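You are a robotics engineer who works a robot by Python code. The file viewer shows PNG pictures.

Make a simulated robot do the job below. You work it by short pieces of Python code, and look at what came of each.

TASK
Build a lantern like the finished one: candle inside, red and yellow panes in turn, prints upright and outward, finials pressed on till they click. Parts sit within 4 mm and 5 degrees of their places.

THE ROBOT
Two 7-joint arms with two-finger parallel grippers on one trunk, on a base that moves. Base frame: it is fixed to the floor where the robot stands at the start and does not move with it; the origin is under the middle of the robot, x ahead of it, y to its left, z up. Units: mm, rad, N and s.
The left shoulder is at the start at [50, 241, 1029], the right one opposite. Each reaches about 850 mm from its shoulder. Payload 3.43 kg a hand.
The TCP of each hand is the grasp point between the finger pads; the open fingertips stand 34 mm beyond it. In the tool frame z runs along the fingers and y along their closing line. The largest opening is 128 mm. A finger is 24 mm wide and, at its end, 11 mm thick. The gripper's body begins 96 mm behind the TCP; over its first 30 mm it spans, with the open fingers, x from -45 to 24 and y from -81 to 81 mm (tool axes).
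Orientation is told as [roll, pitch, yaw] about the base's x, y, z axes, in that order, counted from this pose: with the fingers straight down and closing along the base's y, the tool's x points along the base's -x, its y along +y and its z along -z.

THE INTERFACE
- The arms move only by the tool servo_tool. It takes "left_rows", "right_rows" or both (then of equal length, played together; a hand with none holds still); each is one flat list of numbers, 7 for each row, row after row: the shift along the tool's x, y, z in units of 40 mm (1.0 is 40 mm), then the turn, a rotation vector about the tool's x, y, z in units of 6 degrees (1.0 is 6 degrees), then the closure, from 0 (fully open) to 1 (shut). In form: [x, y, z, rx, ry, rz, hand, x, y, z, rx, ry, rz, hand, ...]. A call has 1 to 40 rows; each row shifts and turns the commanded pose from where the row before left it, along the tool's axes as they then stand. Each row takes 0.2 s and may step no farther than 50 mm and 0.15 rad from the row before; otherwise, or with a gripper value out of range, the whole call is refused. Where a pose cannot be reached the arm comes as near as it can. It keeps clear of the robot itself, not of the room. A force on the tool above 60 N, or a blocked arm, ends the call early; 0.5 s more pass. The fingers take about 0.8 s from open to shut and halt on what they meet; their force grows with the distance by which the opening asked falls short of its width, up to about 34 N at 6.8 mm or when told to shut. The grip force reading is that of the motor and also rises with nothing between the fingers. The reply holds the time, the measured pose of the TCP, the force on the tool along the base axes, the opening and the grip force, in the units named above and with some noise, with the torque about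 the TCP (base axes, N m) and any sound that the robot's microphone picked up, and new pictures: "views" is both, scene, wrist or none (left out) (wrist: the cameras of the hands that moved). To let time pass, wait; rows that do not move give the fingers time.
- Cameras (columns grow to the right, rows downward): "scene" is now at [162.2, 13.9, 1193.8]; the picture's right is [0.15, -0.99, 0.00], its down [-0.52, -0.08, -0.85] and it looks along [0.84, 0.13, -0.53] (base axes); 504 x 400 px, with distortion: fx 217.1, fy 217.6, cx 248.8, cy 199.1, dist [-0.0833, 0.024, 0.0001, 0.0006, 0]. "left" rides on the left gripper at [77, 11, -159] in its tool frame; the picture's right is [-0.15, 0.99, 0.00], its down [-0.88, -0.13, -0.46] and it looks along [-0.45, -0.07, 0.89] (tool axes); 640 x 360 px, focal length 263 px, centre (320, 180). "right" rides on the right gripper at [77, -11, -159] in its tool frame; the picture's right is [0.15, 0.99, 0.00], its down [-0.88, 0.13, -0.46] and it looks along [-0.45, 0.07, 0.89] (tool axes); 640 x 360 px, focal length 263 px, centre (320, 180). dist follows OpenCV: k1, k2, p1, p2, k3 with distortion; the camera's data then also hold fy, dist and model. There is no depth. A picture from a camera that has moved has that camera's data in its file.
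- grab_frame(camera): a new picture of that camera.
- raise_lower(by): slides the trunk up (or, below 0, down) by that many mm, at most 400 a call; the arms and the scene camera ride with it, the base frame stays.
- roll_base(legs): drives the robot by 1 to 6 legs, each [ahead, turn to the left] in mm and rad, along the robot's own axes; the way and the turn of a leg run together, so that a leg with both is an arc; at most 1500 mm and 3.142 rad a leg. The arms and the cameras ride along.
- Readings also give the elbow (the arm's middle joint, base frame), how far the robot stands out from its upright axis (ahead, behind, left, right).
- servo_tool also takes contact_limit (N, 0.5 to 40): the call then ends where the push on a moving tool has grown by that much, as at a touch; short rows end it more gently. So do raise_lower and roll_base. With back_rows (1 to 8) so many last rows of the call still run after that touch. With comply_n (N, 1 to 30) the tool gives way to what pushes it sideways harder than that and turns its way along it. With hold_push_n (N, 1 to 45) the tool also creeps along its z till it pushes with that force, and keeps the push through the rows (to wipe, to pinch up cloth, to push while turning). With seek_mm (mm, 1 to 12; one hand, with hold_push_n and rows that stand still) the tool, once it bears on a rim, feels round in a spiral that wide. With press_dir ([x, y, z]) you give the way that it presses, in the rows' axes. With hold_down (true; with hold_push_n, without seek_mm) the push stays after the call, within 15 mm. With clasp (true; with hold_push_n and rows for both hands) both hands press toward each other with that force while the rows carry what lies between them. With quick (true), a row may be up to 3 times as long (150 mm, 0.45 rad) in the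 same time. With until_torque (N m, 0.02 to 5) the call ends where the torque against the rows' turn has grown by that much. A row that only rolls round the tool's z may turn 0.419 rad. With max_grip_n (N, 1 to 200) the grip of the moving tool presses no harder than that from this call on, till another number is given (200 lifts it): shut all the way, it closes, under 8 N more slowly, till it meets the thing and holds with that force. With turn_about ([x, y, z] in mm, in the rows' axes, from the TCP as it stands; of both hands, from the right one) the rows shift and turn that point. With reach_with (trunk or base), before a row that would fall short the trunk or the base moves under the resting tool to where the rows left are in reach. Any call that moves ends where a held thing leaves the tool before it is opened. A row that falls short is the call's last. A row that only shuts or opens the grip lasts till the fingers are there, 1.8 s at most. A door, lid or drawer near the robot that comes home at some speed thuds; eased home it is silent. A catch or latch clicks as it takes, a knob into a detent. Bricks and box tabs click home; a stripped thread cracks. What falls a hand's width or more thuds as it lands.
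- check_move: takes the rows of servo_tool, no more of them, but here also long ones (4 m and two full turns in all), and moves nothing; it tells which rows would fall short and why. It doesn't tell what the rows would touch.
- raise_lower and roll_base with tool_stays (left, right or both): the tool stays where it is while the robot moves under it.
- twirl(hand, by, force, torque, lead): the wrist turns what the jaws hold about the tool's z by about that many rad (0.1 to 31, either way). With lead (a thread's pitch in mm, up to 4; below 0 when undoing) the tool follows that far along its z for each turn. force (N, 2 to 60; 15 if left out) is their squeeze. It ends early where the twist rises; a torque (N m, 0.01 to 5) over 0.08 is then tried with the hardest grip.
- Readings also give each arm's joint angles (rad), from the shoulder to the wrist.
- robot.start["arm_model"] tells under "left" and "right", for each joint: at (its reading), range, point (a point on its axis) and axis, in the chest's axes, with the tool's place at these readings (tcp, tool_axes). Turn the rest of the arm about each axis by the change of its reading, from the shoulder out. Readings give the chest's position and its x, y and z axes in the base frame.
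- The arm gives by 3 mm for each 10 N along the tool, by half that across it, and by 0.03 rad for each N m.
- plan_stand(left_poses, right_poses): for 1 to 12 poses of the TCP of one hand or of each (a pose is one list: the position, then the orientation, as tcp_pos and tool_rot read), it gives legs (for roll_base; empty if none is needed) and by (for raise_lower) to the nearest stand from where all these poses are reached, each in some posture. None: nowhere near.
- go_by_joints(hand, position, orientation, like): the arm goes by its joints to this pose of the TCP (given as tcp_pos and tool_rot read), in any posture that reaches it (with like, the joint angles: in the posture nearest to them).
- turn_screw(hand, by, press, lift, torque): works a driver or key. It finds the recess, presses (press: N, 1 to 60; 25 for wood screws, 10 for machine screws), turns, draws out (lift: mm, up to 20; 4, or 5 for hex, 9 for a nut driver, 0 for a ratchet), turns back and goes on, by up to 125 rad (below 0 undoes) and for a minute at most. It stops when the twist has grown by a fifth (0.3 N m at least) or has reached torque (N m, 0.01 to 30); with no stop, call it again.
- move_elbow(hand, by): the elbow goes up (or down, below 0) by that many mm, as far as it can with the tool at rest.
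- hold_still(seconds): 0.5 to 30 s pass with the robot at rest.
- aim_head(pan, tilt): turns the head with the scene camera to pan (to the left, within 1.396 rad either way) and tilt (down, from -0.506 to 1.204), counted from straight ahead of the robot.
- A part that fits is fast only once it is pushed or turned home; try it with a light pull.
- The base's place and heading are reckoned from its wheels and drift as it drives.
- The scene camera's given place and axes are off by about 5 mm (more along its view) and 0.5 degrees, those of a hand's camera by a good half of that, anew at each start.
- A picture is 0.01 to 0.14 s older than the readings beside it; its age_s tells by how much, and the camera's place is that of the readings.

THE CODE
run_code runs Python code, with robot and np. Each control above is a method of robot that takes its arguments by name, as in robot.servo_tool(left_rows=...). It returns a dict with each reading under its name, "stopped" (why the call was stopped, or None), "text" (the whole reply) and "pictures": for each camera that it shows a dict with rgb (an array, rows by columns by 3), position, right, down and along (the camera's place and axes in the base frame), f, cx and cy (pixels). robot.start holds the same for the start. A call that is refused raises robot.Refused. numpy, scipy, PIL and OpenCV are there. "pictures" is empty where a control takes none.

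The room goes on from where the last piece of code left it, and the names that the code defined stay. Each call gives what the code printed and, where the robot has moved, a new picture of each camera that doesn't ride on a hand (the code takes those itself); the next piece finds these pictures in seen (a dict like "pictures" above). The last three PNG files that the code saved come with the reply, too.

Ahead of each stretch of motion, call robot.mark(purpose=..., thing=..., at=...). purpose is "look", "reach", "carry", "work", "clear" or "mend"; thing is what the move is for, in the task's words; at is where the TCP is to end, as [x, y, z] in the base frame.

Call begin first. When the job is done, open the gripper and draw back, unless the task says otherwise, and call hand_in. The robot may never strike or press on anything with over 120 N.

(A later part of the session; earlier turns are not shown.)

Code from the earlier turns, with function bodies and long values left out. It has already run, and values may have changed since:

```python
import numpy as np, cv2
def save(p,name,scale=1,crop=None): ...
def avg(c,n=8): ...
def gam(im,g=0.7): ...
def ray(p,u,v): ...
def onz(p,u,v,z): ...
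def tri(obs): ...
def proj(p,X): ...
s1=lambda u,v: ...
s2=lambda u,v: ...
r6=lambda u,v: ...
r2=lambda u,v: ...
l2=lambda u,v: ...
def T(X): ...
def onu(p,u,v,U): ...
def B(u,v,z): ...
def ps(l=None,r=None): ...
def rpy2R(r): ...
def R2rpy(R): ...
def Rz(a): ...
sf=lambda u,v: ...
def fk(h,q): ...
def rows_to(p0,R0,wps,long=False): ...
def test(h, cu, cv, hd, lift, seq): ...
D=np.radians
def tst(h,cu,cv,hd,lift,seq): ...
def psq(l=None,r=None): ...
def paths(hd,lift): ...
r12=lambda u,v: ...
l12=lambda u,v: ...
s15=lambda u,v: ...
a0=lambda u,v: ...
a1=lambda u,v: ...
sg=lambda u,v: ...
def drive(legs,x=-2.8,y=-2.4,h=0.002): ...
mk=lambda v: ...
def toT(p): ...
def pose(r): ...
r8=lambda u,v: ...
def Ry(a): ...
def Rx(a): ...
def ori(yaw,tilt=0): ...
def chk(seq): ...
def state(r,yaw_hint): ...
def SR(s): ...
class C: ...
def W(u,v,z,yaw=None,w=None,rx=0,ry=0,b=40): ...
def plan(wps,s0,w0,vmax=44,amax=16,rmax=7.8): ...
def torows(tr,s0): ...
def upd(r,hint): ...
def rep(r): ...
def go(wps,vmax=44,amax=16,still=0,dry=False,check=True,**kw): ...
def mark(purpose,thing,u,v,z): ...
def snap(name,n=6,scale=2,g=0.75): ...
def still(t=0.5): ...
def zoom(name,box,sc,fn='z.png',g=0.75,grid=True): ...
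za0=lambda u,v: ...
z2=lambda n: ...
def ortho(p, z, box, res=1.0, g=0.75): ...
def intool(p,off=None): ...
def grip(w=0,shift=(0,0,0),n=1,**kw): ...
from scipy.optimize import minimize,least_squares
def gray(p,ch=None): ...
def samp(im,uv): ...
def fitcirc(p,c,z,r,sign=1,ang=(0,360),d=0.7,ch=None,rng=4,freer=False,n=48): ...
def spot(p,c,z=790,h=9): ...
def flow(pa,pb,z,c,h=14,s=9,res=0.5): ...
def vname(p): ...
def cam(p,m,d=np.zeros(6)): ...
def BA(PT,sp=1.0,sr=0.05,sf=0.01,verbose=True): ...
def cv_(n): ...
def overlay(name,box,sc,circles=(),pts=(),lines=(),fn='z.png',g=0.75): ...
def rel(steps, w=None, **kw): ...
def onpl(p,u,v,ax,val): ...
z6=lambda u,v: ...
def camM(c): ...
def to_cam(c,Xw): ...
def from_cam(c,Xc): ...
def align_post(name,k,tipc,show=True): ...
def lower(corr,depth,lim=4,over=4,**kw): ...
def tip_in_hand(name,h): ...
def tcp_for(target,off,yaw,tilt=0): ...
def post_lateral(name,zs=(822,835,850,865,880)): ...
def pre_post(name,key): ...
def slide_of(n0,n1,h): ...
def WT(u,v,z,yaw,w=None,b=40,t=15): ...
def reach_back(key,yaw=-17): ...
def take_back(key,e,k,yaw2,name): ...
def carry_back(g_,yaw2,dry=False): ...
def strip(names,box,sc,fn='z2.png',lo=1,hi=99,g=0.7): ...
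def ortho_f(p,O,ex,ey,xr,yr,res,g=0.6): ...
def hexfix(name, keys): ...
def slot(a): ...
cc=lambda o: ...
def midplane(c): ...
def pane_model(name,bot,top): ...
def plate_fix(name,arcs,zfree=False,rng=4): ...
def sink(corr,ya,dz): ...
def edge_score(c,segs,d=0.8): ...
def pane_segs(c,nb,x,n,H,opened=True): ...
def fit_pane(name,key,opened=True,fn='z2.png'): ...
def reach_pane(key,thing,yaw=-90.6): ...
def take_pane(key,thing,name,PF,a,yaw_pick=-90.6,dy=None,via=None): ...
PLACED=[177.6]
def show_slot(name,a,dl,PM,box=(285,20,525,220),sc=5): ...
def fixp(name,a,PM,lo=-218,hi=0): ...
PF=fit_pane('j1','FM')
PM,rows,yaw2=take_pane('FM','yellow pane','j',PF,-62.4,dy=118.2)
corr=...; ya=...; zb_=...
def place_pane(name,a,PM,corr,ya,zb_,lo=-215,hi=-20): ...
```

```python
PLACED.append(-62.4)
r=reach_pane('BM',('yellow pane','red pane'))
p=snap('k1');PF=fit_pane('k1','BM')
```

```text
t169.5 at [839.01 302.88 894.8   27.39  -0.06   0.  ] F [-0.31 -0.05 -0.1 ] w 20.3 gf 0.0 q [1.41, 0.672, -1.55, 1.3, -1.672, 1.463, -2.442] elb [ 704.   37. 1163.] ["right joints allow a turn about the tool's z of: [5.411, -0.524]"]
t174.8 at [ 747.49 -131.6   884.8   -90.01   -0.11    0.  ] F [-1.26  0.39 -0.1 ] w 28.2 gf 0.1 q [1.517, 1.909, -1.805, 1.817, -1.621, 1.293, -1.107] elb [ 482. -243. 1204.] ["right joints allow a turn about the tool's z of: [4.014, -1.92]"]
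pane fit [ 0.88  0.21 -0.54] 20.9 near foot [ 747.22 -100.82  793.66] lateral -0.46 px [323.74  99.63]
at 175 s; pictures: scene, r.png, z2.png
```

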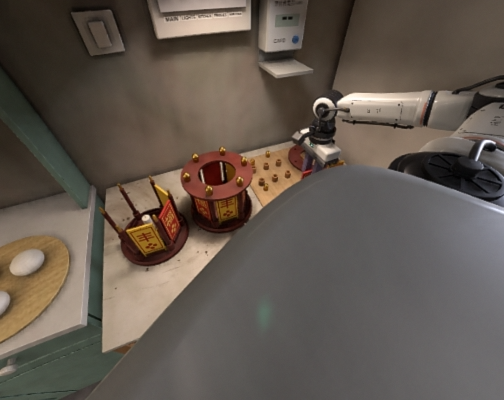

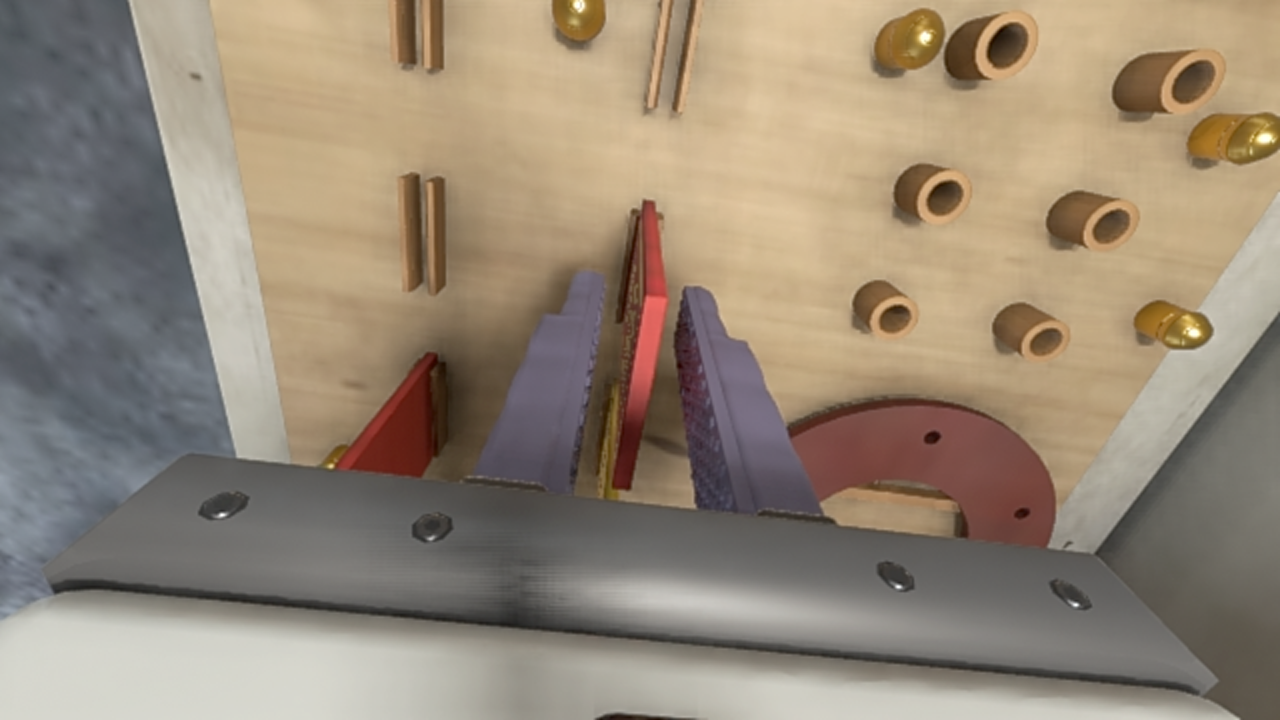

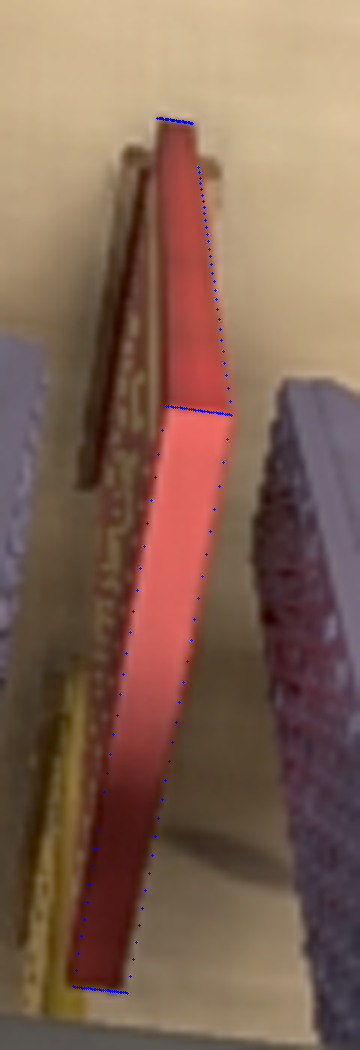

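```python
PM,rows,yaw2=take_pane('BM','red pane','k',PF,-2.4,dy=-272.4-C.s[3])
if rows is None: corr,ya,zb_=fixp('k3',-2.4,PM,lo=-215,hi=10)
```

```text
t176.0 at [ 747.27 -131.67  884.9   -90.13   -0.23    0.  ] F [-1.33 -0.11 -1.1 ] w 4.9 gf 34.0 q [1.517, 1.909, -1.805, 1.817, -1.621, 1.293, -1.107] elb [ 482. -243. 1204.] ["right joints allow a turn about the tool's z of: [4.014, -1.92]"]
pane fit [ 0.71  0.52 -0.42] 22.0 near foot [ 747.51 -100.99  793.78] lateral 0.08 px [324.55  99.76]
open [  3.43 -73.73 241.28] closed [  4.18 -73.7  241.54]
35 every row is in reach
t183.3 at [ 881.57  369.76 1063.1  -272.68   -0.46   -0.34] F [-0.06 -0.4  -0.5 ] w 4.9 gf 34.1 q [1.677, 0.353, -1.429, 0.777, -1.63, 1.759, 2.592] elb [ 696.  134. 1243.] ["right joints allow a turn about the tool's z of: [0.349, -5.585]"]
plate seen off by [-0.3  -2.59  0.56] 1.56
foot [879.14 370.58 974.17] corr [-2.58 -3.57] along 3.67 across -2.43 dyaw 0.36 lean [ 0.28 -0.  ]
at 183 s; pictures: scene, z2.png, r.png, z1.png
```

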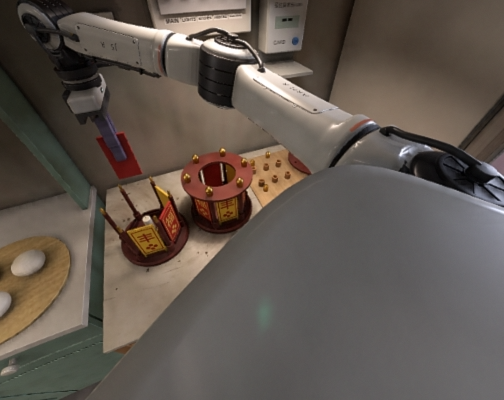

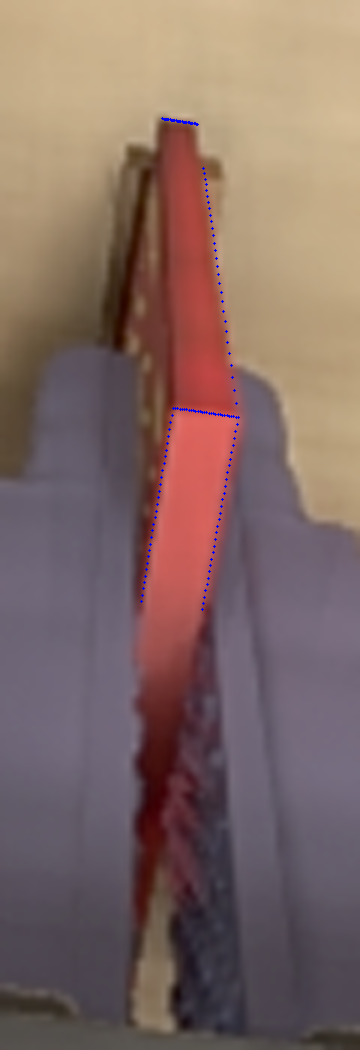

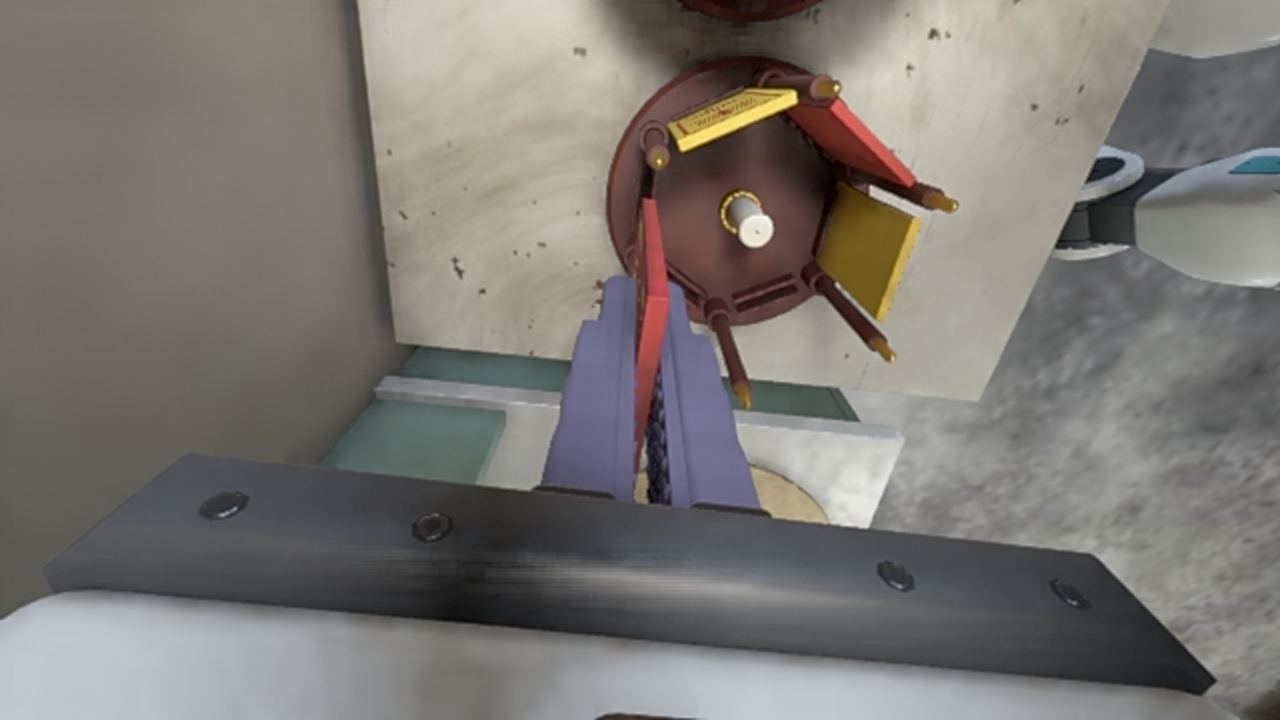

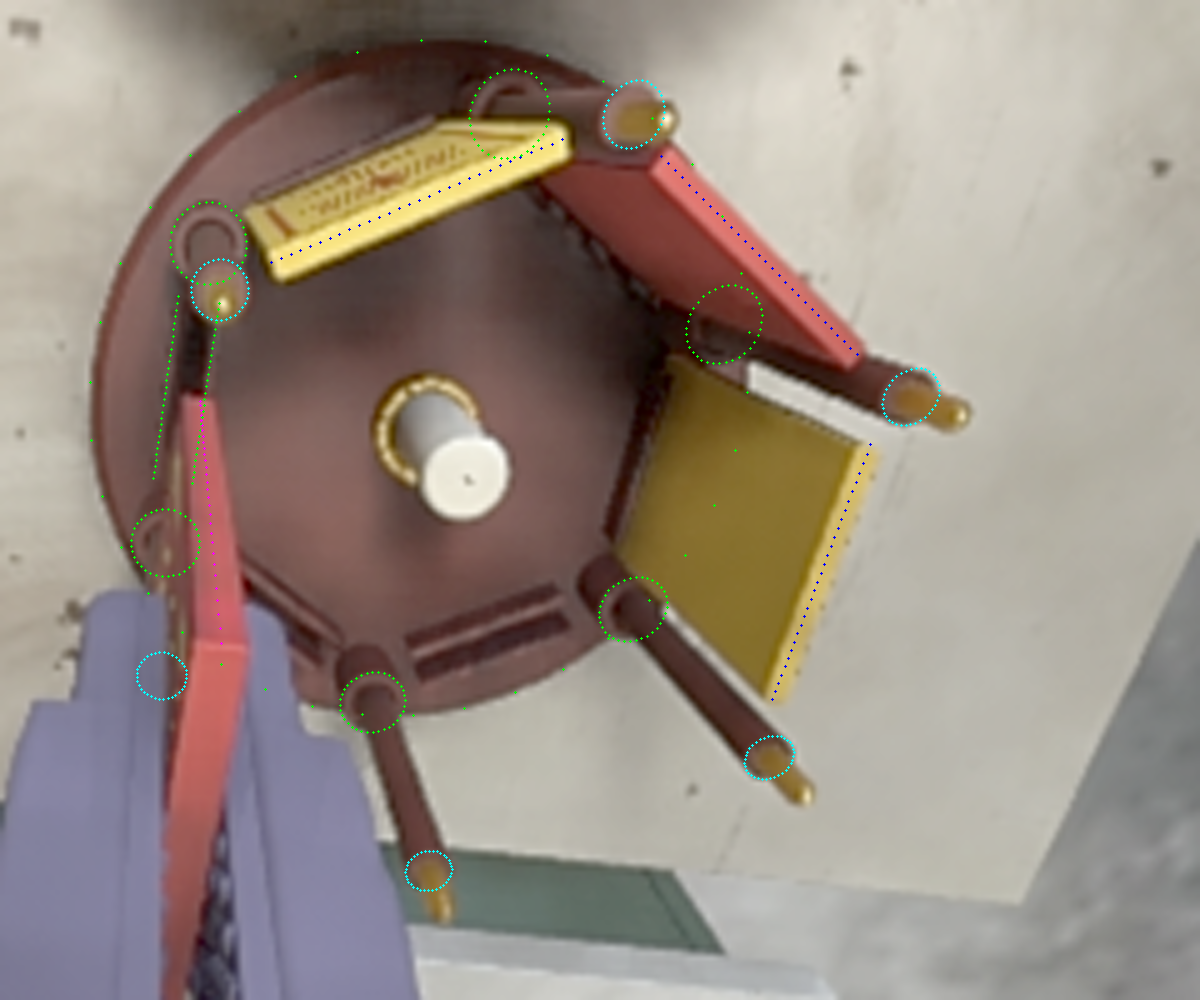

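```python
def near_socket(name,a,dl):
    c=cv_(name);O,ex,ey=slot(a);s=(O+42.6*ex+dl);aa=np.degrees(np.arctan2(ex[1],ex[0]))
    h,q=fitcirc(c,s,829.8+dl[2],6.6,sign=1,ang=(aa-80,aa+80),rng=1,d=.45);return h-s[:2],q
for nm,a in (('h4',177.6),('i4',-122.4),('j4',-62.4)):
    dl=plate_fix(nm,[(a-215,a-10)],zfree=True);print(near_socket(nm,a,dl))
a=-2.4;O,ex,ey=slot(a)
r=sink(corr+(0.9*ey-0.4*ex)[:2],ya,zb_-839)
p=snap('k4');dl=plate_fix('k4',[(a-215,a-180),(a-110,a+10)],zfree=True);corr,ya,zb_=show_slot('k4',a,dl,PM);print(near_socket('k4',a,dl))
```

```text
plate seen off by [0.6  0.71 1.89] 2.58
(array([0.68, 0.76]), np.float64(0.8921077547622173))
plate seen off by [-0.99  0.05  0.47] 2.84
(array([-0.23,  1.01]), np.float64(0.8973845017402132))
plate seen off by [-0.46 -1.71  0.46] 2.0
(array([-1.58,  0.58]), np.float64(0.7431998148459723))
t185.3 at [ 877.94  366.46  929.9  -272.45   -0.23   -0.06] F [ 0.66 -0.3  -0.1 ] w 4.9 gf 34.0 q [1.457, 0.4, -1.475, 0.864, -1.688, 1.539, 2.625] elb [ 703.  124. 1176.] ["right joints allow a turn about the tool's z of: [0.349, -5.585]"]
plate seen off by [ 0.38 -1.56 -3.97] 2.17
foot [876.74 367.48 840.29] corr [0.49 0.56] along -0.58 across 0.47 dyaw 0.1 lean [0.13 0.12]
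(array([-0.72,  0.57]), np.float64(1.4045569341634654))
at 185 s; pictures: scene, r.png, z1.png
```

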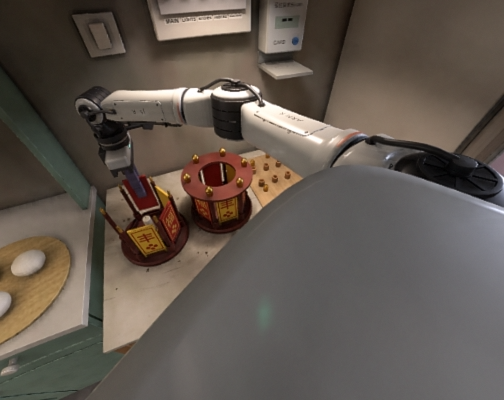

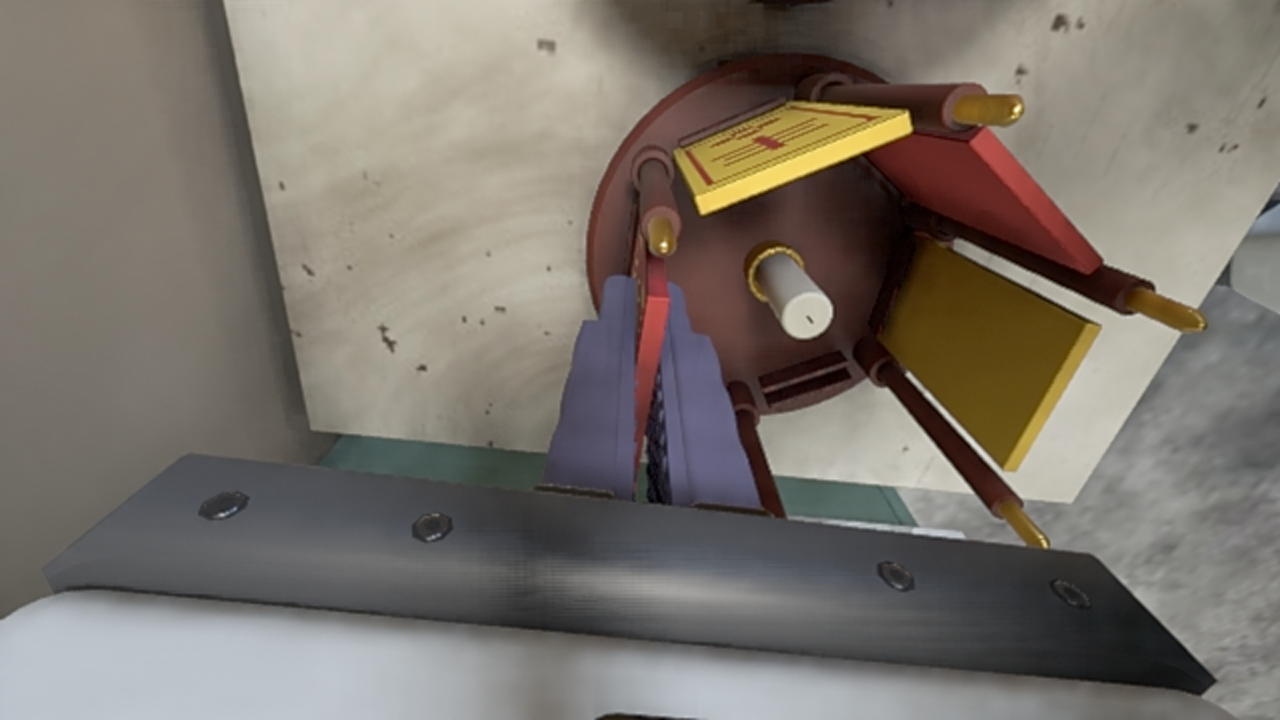

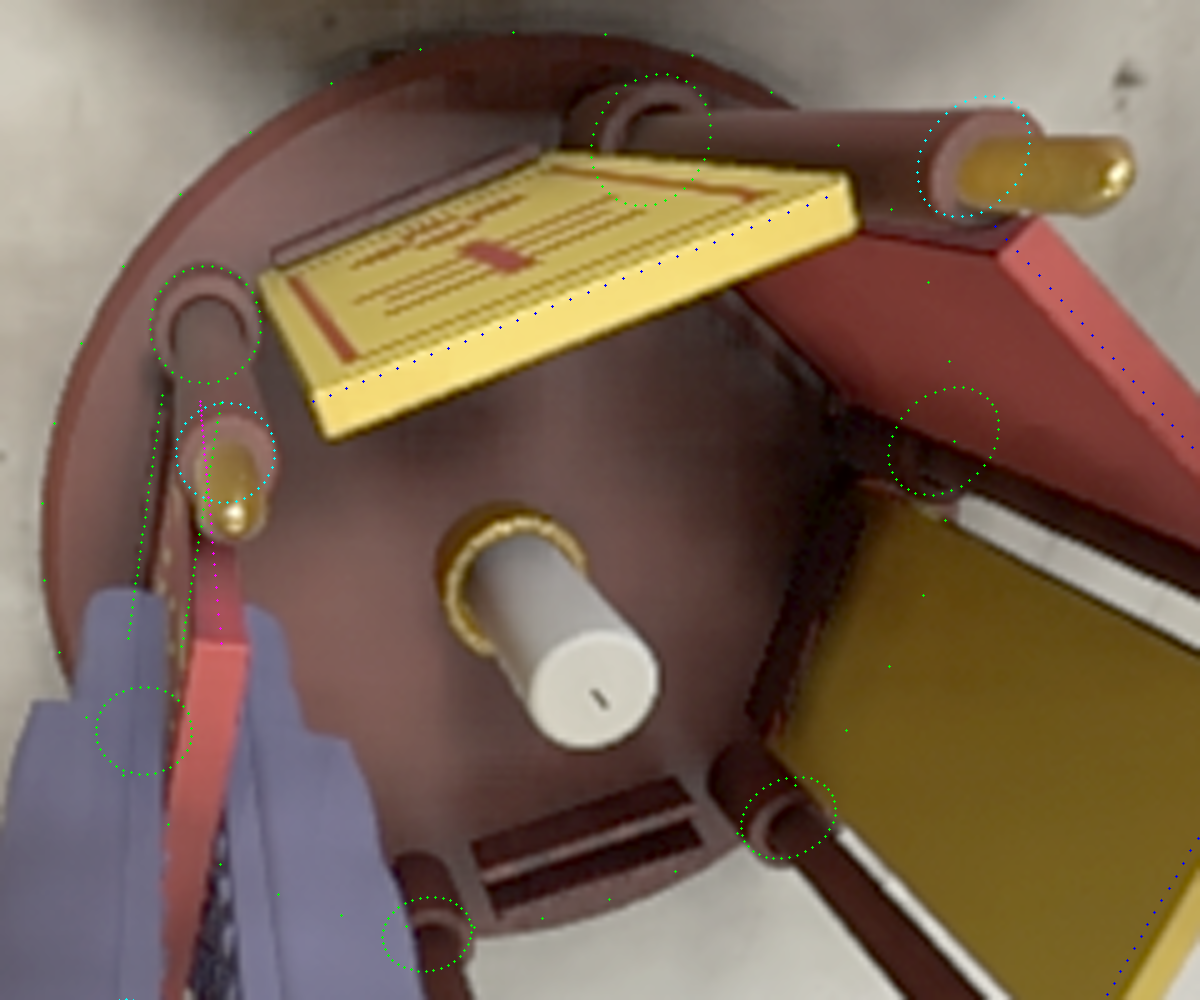

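```python
for nm,a_ in (('h4',177.6),('i4',-122.4),('j4',-62.4),('k4',-2.4)):
    dl=plate_fix(nm,[(a_+105,a_+138),(a_-110,a_+10)],zfree=True)
corr,ya,zb_=show_slot('k4',a,dl,PM);print(near_socket('k4',a,dl))
```

```text
plate seen off by [ 0.97  0.96 -0.09] 2.66
plate seen off by [-0.96  0.09  0.22] 3.69
plate seen off by [-0.7  -1.59 -0.7 ] 2.47
plate seen off by [ 0.54 -1.18  0.8 ] 2.69
foot [876.74 367.48 840.29] corr [0.65 0.94] along -0.97 across 0.61 dyaw 0.1 lean [0.13 0.12]
(array([-0.67, -0.29]), np.float64(1.4540399448221588))
at 185 s; pictures: z1.png
```

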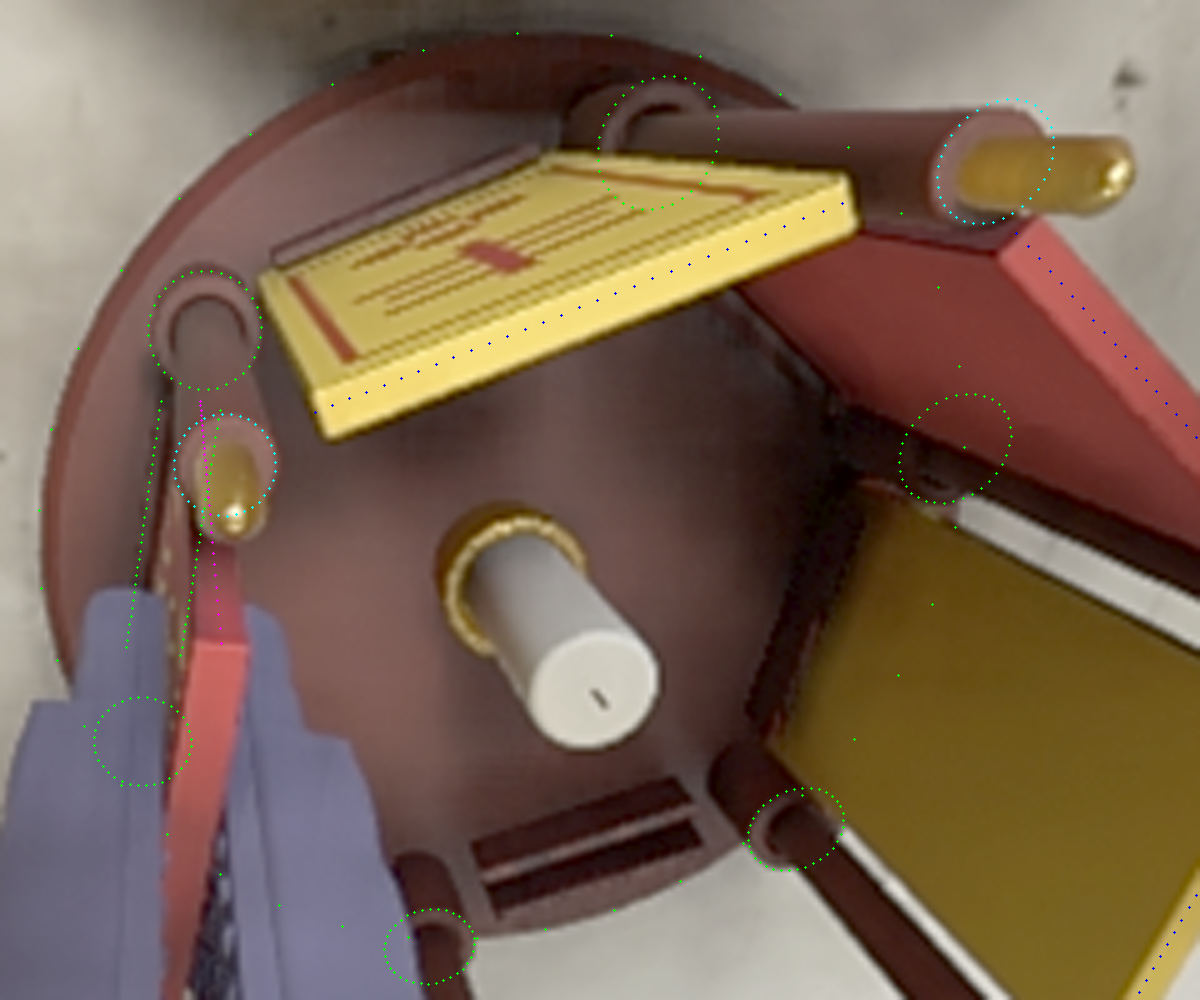

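```python
def fixp(name,a,PM,arcs=((105,138),(-110,10))):
    dl=plate_fix(name,[(a+x,a+y) for x,y in arcs],zfree=True);return show_slot(name,a,dl,PM)
r=lower(corr,zb_-801.7)
p=snap('k5',scale=0);out=fixp('k5',a,PM)
```

```text
t188.1 at [ 878.54  367.08  892.3  -272.45   -0.11   -0.06] F [ 0.2   0.68 -0.1 ] w 4.9 gf 33.6 q [1.398, 0.372, -1.489, 0.812, -1.703, 1.473, 2.602] elb [ 697.  130. 1161.] ["right joints allow a turn about the tool's z of: [0.349, -5.585]", "stopped in row 12 (right hand): the force on the tool changed by as much as was asked; the commanded pose now lies on the row's line, as far along as the tool got"]
went down 37.6 of 37.8
plate seen off by [ 1.89 -2.6  -0.23] 2.92
foot [878.04 368.45 801.75] corr [ 0.7  -1.45] along 1.42 across 0.76 dyaw 0.01 lean [-0.02  0.06]
at 188 s; pictures: scene, z1.png
```

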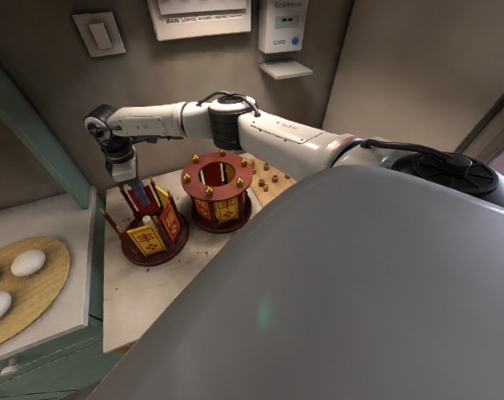

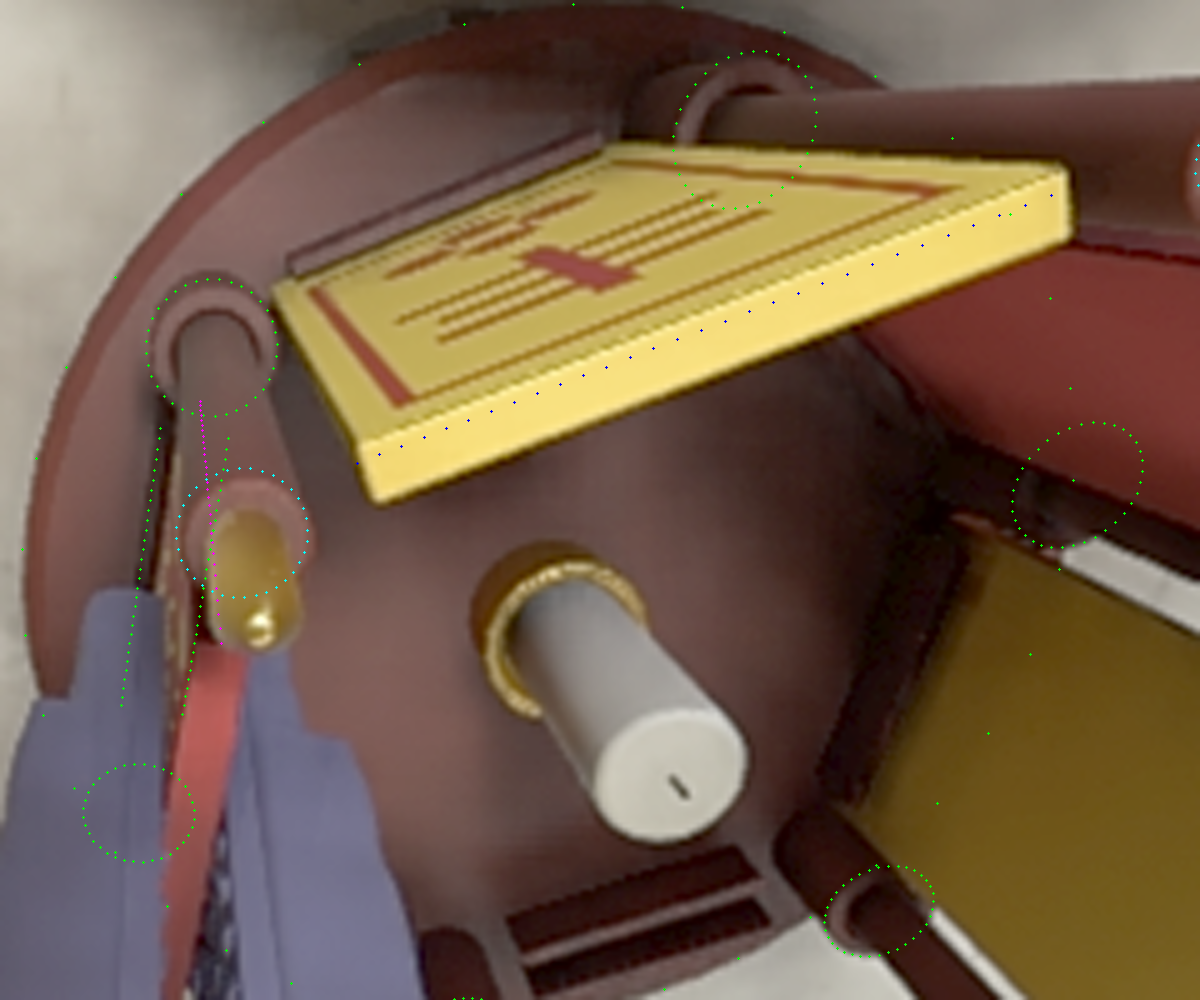

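```python
PLACED.append(-2.4)
r=reach_pane('BR',('red pane','yellow pane'))
p=snap('l1');PF=fit_pane('l1','BR')
```

```text
t188.9 at [ 879.82  368.2   892.   -272.45   -0.11   -0.06] F [-0.84 -0.18 -0.3 ] w 20.3 gf 0.0 q [1.398, 0.372, -1.487, 0.808, -1.703, 1.473, 2.599] elb [ 697.  130. 1161.] ["right joints allow a turn about the tool's z of: [0.349, -5.585]"]
t195.8 at [ 746.58 -228.52  884.8   -90.58    0.17   -0.34] F [-0.04  0.41  0.1 ] w 27.1 gf 0.1 q [1.524, 1.991, -1.817, 1.587, -1.56, 1.279, -1.422] elb [ 461. -247. 1206.] ["right joints allow a turn about the tool's z of: [4.363, -1.571]"]
pane fit [ 0.44 -1.78  0.62] 16.6 near foot [ 744.74 -196.24  794.82] lateral -0.08 px [324.12  95.68]
at 196 s; pictures: scene, r.png, z2.png
```

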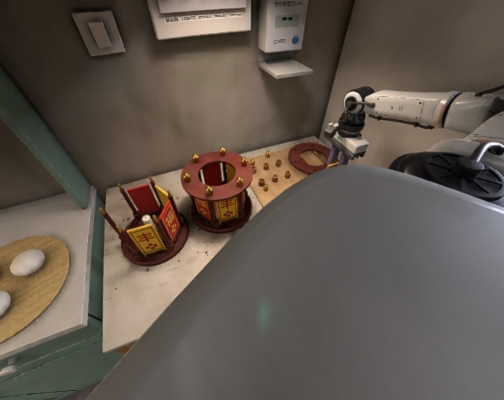

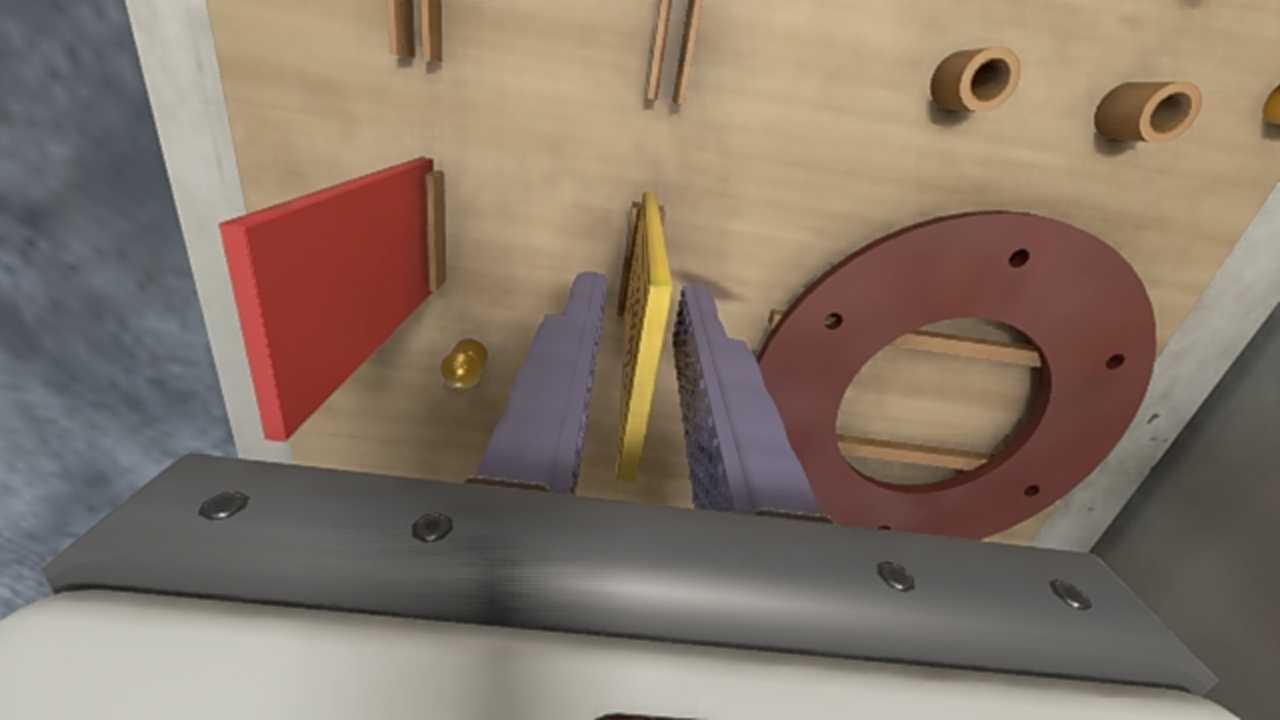

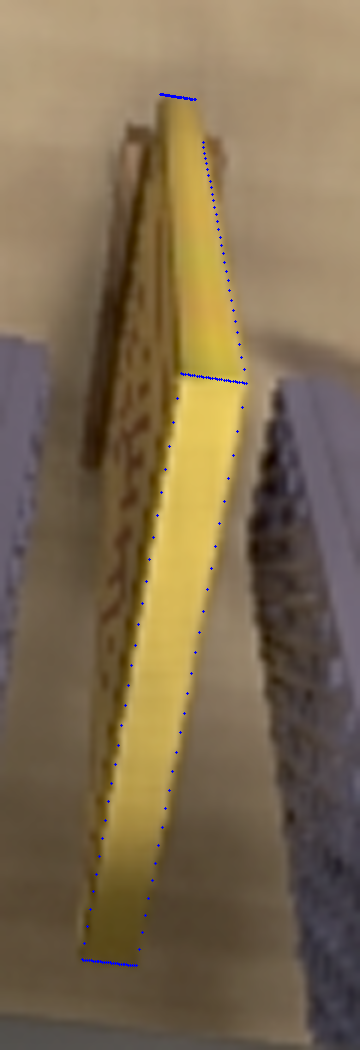

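```python
a=57.6
PM,rows,yaw2=take_pane('BR','yellow pane','l',PF,a,dy=-212.4-C.s[3])
if rows is None: corr,ya,zb_=fixp('l3',a,PM,((100,140),(-110,20)))
```

```text
t197.0 at [ 747.59 -230.59  886.6   -90.53    0.     -0.29] F [-1.37  0.3   0.6 ] w 5.3 gf 33.7 q [1.522, 1.988, -1.813, 1.58, -1.557, 1.286, -1.424] elb [ 460. -248. 1207.] ["right joints allow a turn about the tool's z of: [4.363, -1.571]"]
pane fit [ 0.47 -0.52  1.94] 19.2 near foot [ 746.32 -196.23  796.14] lateral -0.22 px [324.    96.02]
open [  3.77 -77.04 240.31] closed [  3.64 -76.45 239.4 ]
27 every row is in reach
t202.8 at [ 839.15  434.88 1065.2  -212.46   -0.11    0.11] F [ 0.19  1.29 -0.2 ] w 5.3 gf 33.8 q [1.677, 0.175, -1.421, 0.693, -1.637, 1.758, 1.634] elb [ 680.  188. 1250.] ["right joints allow a turn about the tool's z of: [1.396, -4.538]"]
plate seen off by [ 1.54 -1.14 -1.32] 2.89
foot [840.15 436.04 975.36] corr [ 4.06 -2.17] along 4.59 across 0.34 dyaw -0.03 lean [-0.26 -0.21]
at 203 s; pictures: scene, z2.png, r.png, z1.png
```

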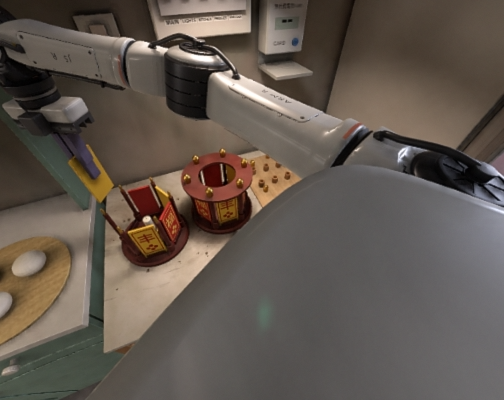

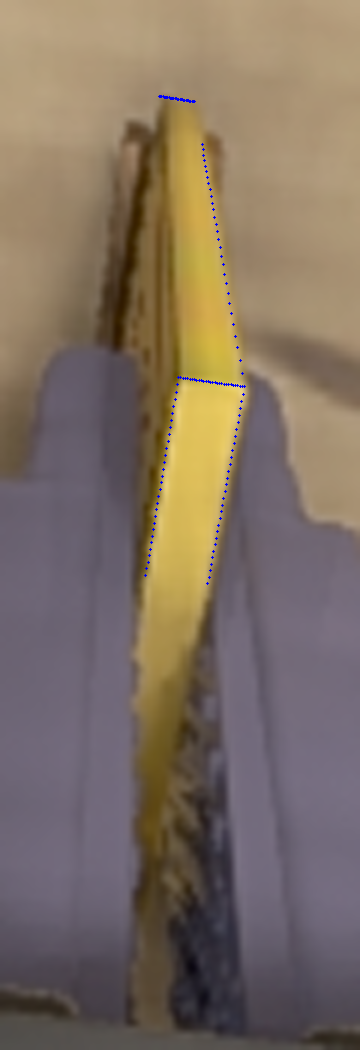

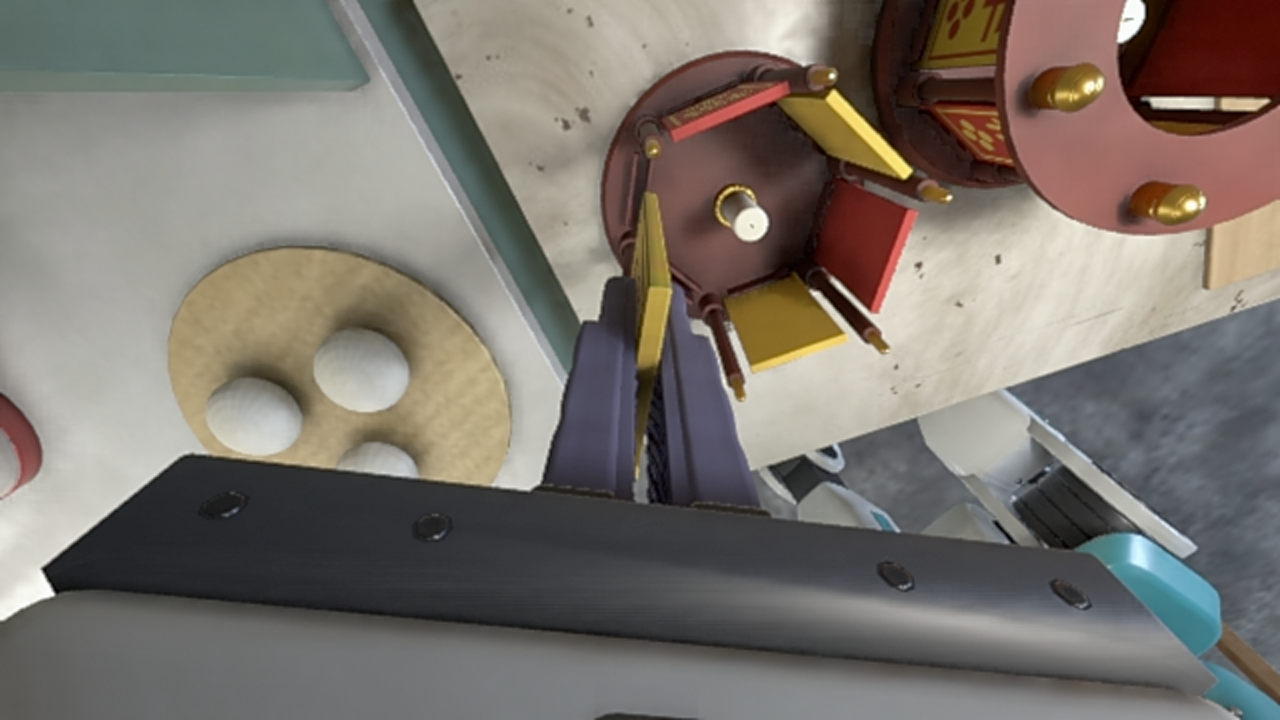

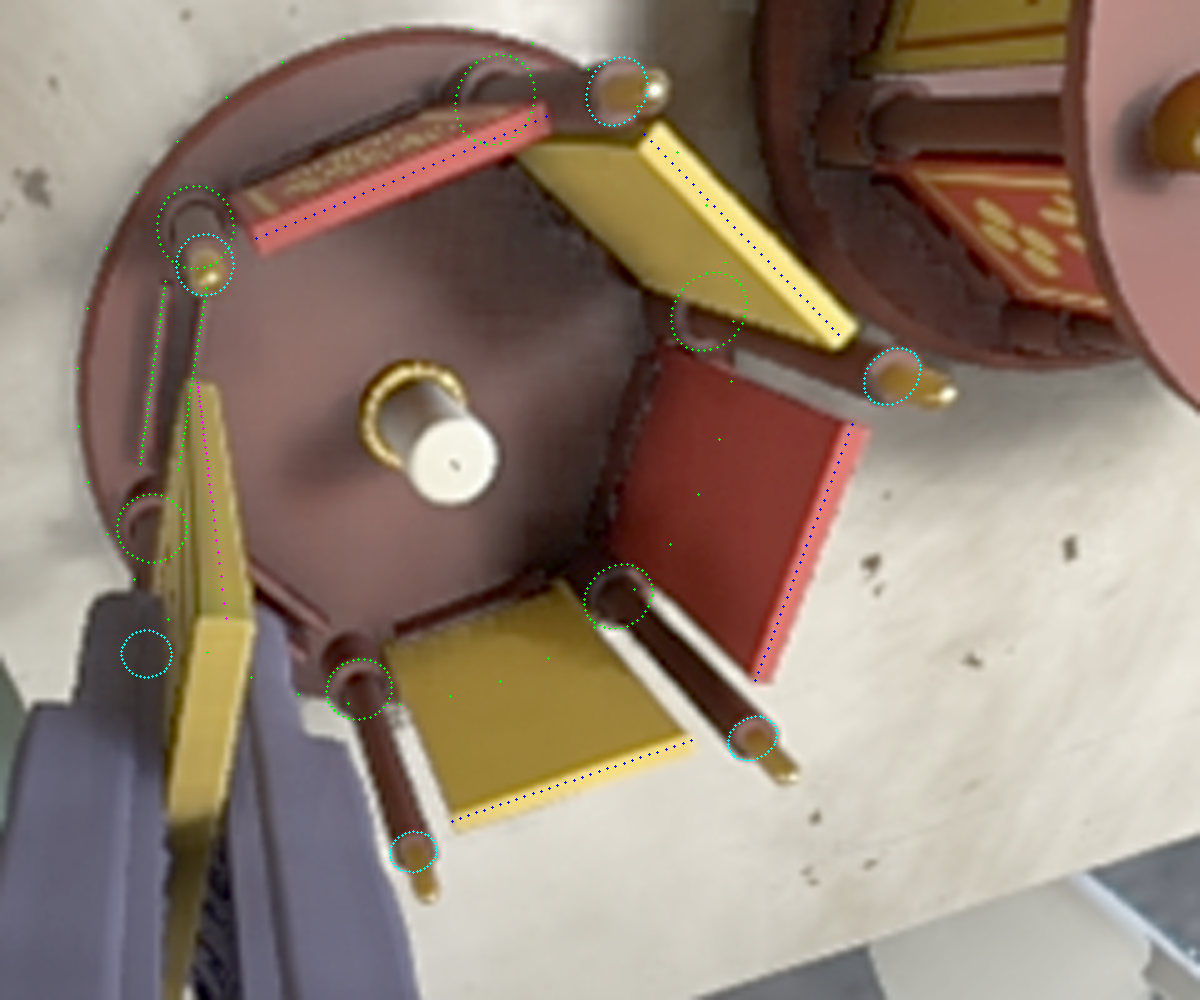

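```python
obs=[]
for nm,a_ in (('h3',177.6),('h4',177.6),('h8',177.6),('i3',-122.4),('i4',-122.4),('j4',-62.4),('k4',-2.4),('i5',-122.4)):
    dl=plate_fix(nm,[(a_+105,a_+138),(a_-110,a_+10)],zfree=True);c=dict(cv_(nm));c['position']=c['position']-dl
    h,q=fitcirc(c,(803,372.8),874,10.7,sign=-1,rng=3,ch=[0,.5,.5]);obs.append((c,*proj(c,[*h,874])[0]))
CT,e_=tri(obs);print(CT,e_)
def plate_fix(name,arcs,zfree=True,rng=4):
    c=cv_(name);im=np.sqrt(gray(c,[0,.5,.5])+2)
    a=D(np.concatenate([np.arange(a0_,a1_,2.) for a0_,a1_ in arcs]));e=np.stack([np.cos(a),np.sin(a),0*a],1)
    b_=D(np.arange(0,360,8.));e2=np.stack([np.cos(b_),np.sin(b_),0*b_],1)
    def sc(x):
        c3=np.array([803.05,372.8,798])+x
        return -np.mean(samp(im,proj(c,c3+103.8*e))-samp(im,proj(c,c3+102.1*e)))-0.5*np.mean(samp(im,proj(c,CT+x+10.1*e2))-samp(im,proj(c,CT+x+11.4*e2)))
    x0=np.array(min(([i,j,k] for i in range(-rng,rng+1) for j in range(-rng,rng+1) for k in(-2,0,2)),key=lambda x:sc(np.array(x))),float)
    o=minimize(sc,x0,method='Nelder-Mead',options=dict(initial_simplex=np.vstack([x0,x0+.5*np.eye(3)]),xatol=.01,fatol=1e-4))
    print('plate seen off by',o.x,round(-o.fun,2));return o.x
for nm,a_ in (('h4',177.6),('i4',-122.4),('j4',-62.4),('k4',-2.4)): plate_fix(nm,[(a_-110,a_+10)])
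corr,ya,zb_=fixp('l3',a,PM,((-110,20),))
O,ex,ey=slot(a)
r=sink(corr+(0.9*ey-0.2*ex)[:2],ya,zb_-839)
p=snap('l4',scale=0);corr,ya,zb_=fixp('l4',a,PM,((-110,10),))
```

```text
plate seen off by [2.2  0.55 3.45] 2.29
plate seen off by [ 0.97  0.96 -0.09] 2.66
plate seen off by [ 0.4   1.01 -0.67] 2.79
plate seen off by [ 0.27 -0.78 -0.2 ] 3.2
plate seen off by [-0.96  0.09  0.22] 3.69
plate seen off by [-0.7  -1.59 -0.7 ] 2.47
plate seen off by [ 0.54 -1.18  0.8 ] 2.69
plate seen off by [ 0.63  0.03 -1.07] 3.78
[802.49 372.07 877.43] [0.9, 0.4, 0.1, 0.3, 0.2, 0.3, 0.4, 0.1]
plate seen off by [0.91 0.89 0.47] 5.24
plate seen off by [-0.96  0.05  0.26] 5.77
plate seen off by [-0.72 -1.57 -0.46] 4.23
plate seen off by [ 0.71 -1.08  0.13] 4.68
plate seen off by [ 1.58 -1.21 -1.44] 5.38
foot [840.15 436.04 975.36] corr [ 4.09 -2.24] along 4.66 across 0.3 dyaw -0.03 lean [-0.26 -0.21]
t204.9 at [ 843.52  435.04  927.4  -212.35   -0.11    0.11] F [-0.29  0.75 -1.1 ] w 5.3 gf 33.9 q [1.456, 0.194, -1.478, 0.716, -1.698, 1.531, 1.632] elb [ 680.  182. 1176.] ["right joints allow a turn about the tool's z of: [1.396, -4.538]"]
plate seen off by [ 1.45 -2.16 -2.  ] 7.37
foot [843.91 434.43 836.32] corr [ 0.21 -1.59] along 1.03 across -1.23 dyaw -0.18 lean [-0.22 -0.13]
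at 205 s; pictures: scene, z1.png
```

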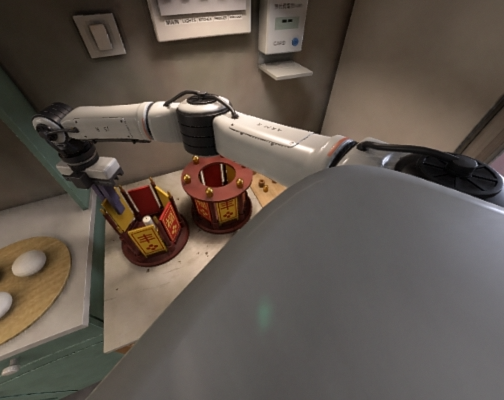

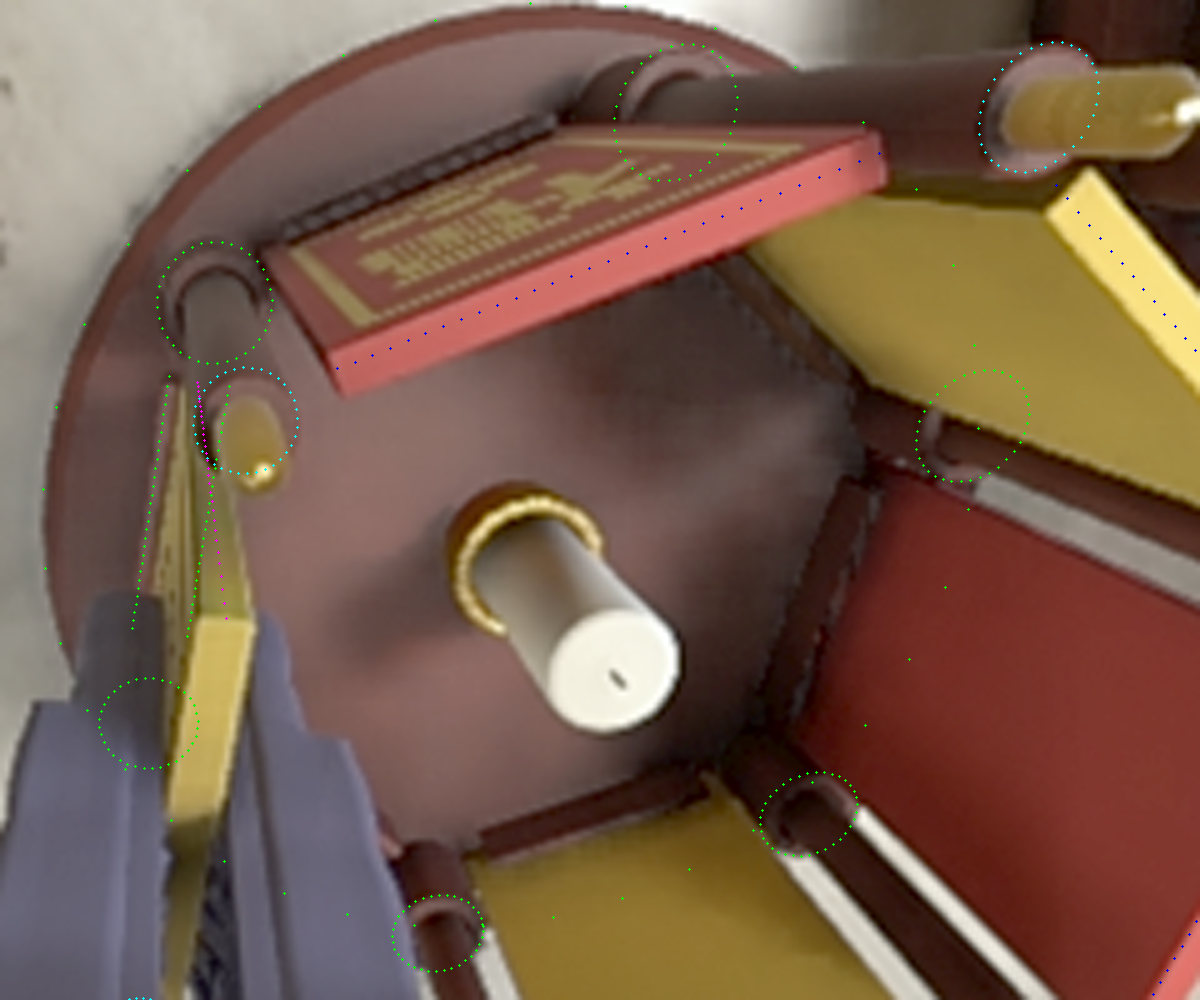

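```python
r=lower(corr*0.85,zb_-801.7)
p=snap('l5',scale=0);out=fixp('l5',a,PM,((-110,10),))
```

```text
t207.7 at [ 843.16  434.69  894.5  -212.35   -0.11    0.  ] F [-0.33 -0.15  1.1 ] w 5.3 gf 33.9 q [1.403, 0.178, -1.492, 0.677, -1.712, 1.473, 1.613] elb [ 677.  187. 1161.] ["right joints allow a turn about the tool's z of: [1.396, -4.538]", "stopped in row 11 (right hand): the force on the tool changed by as much as was asked; the commanded pose now lies on the row's line, as far along as the tool got"]
went down 32.9 of 36.6
plate seen off by [ 2.38 -1.51 -0.91] 8.01
foot [844.73 433.85 803.45] corr [ 0.31 -0.35] along 0.45 across -0.13 dyaw 0.01 lean [-0.18 -0.19]
at 208 s; pictures: scene, z1.png
```

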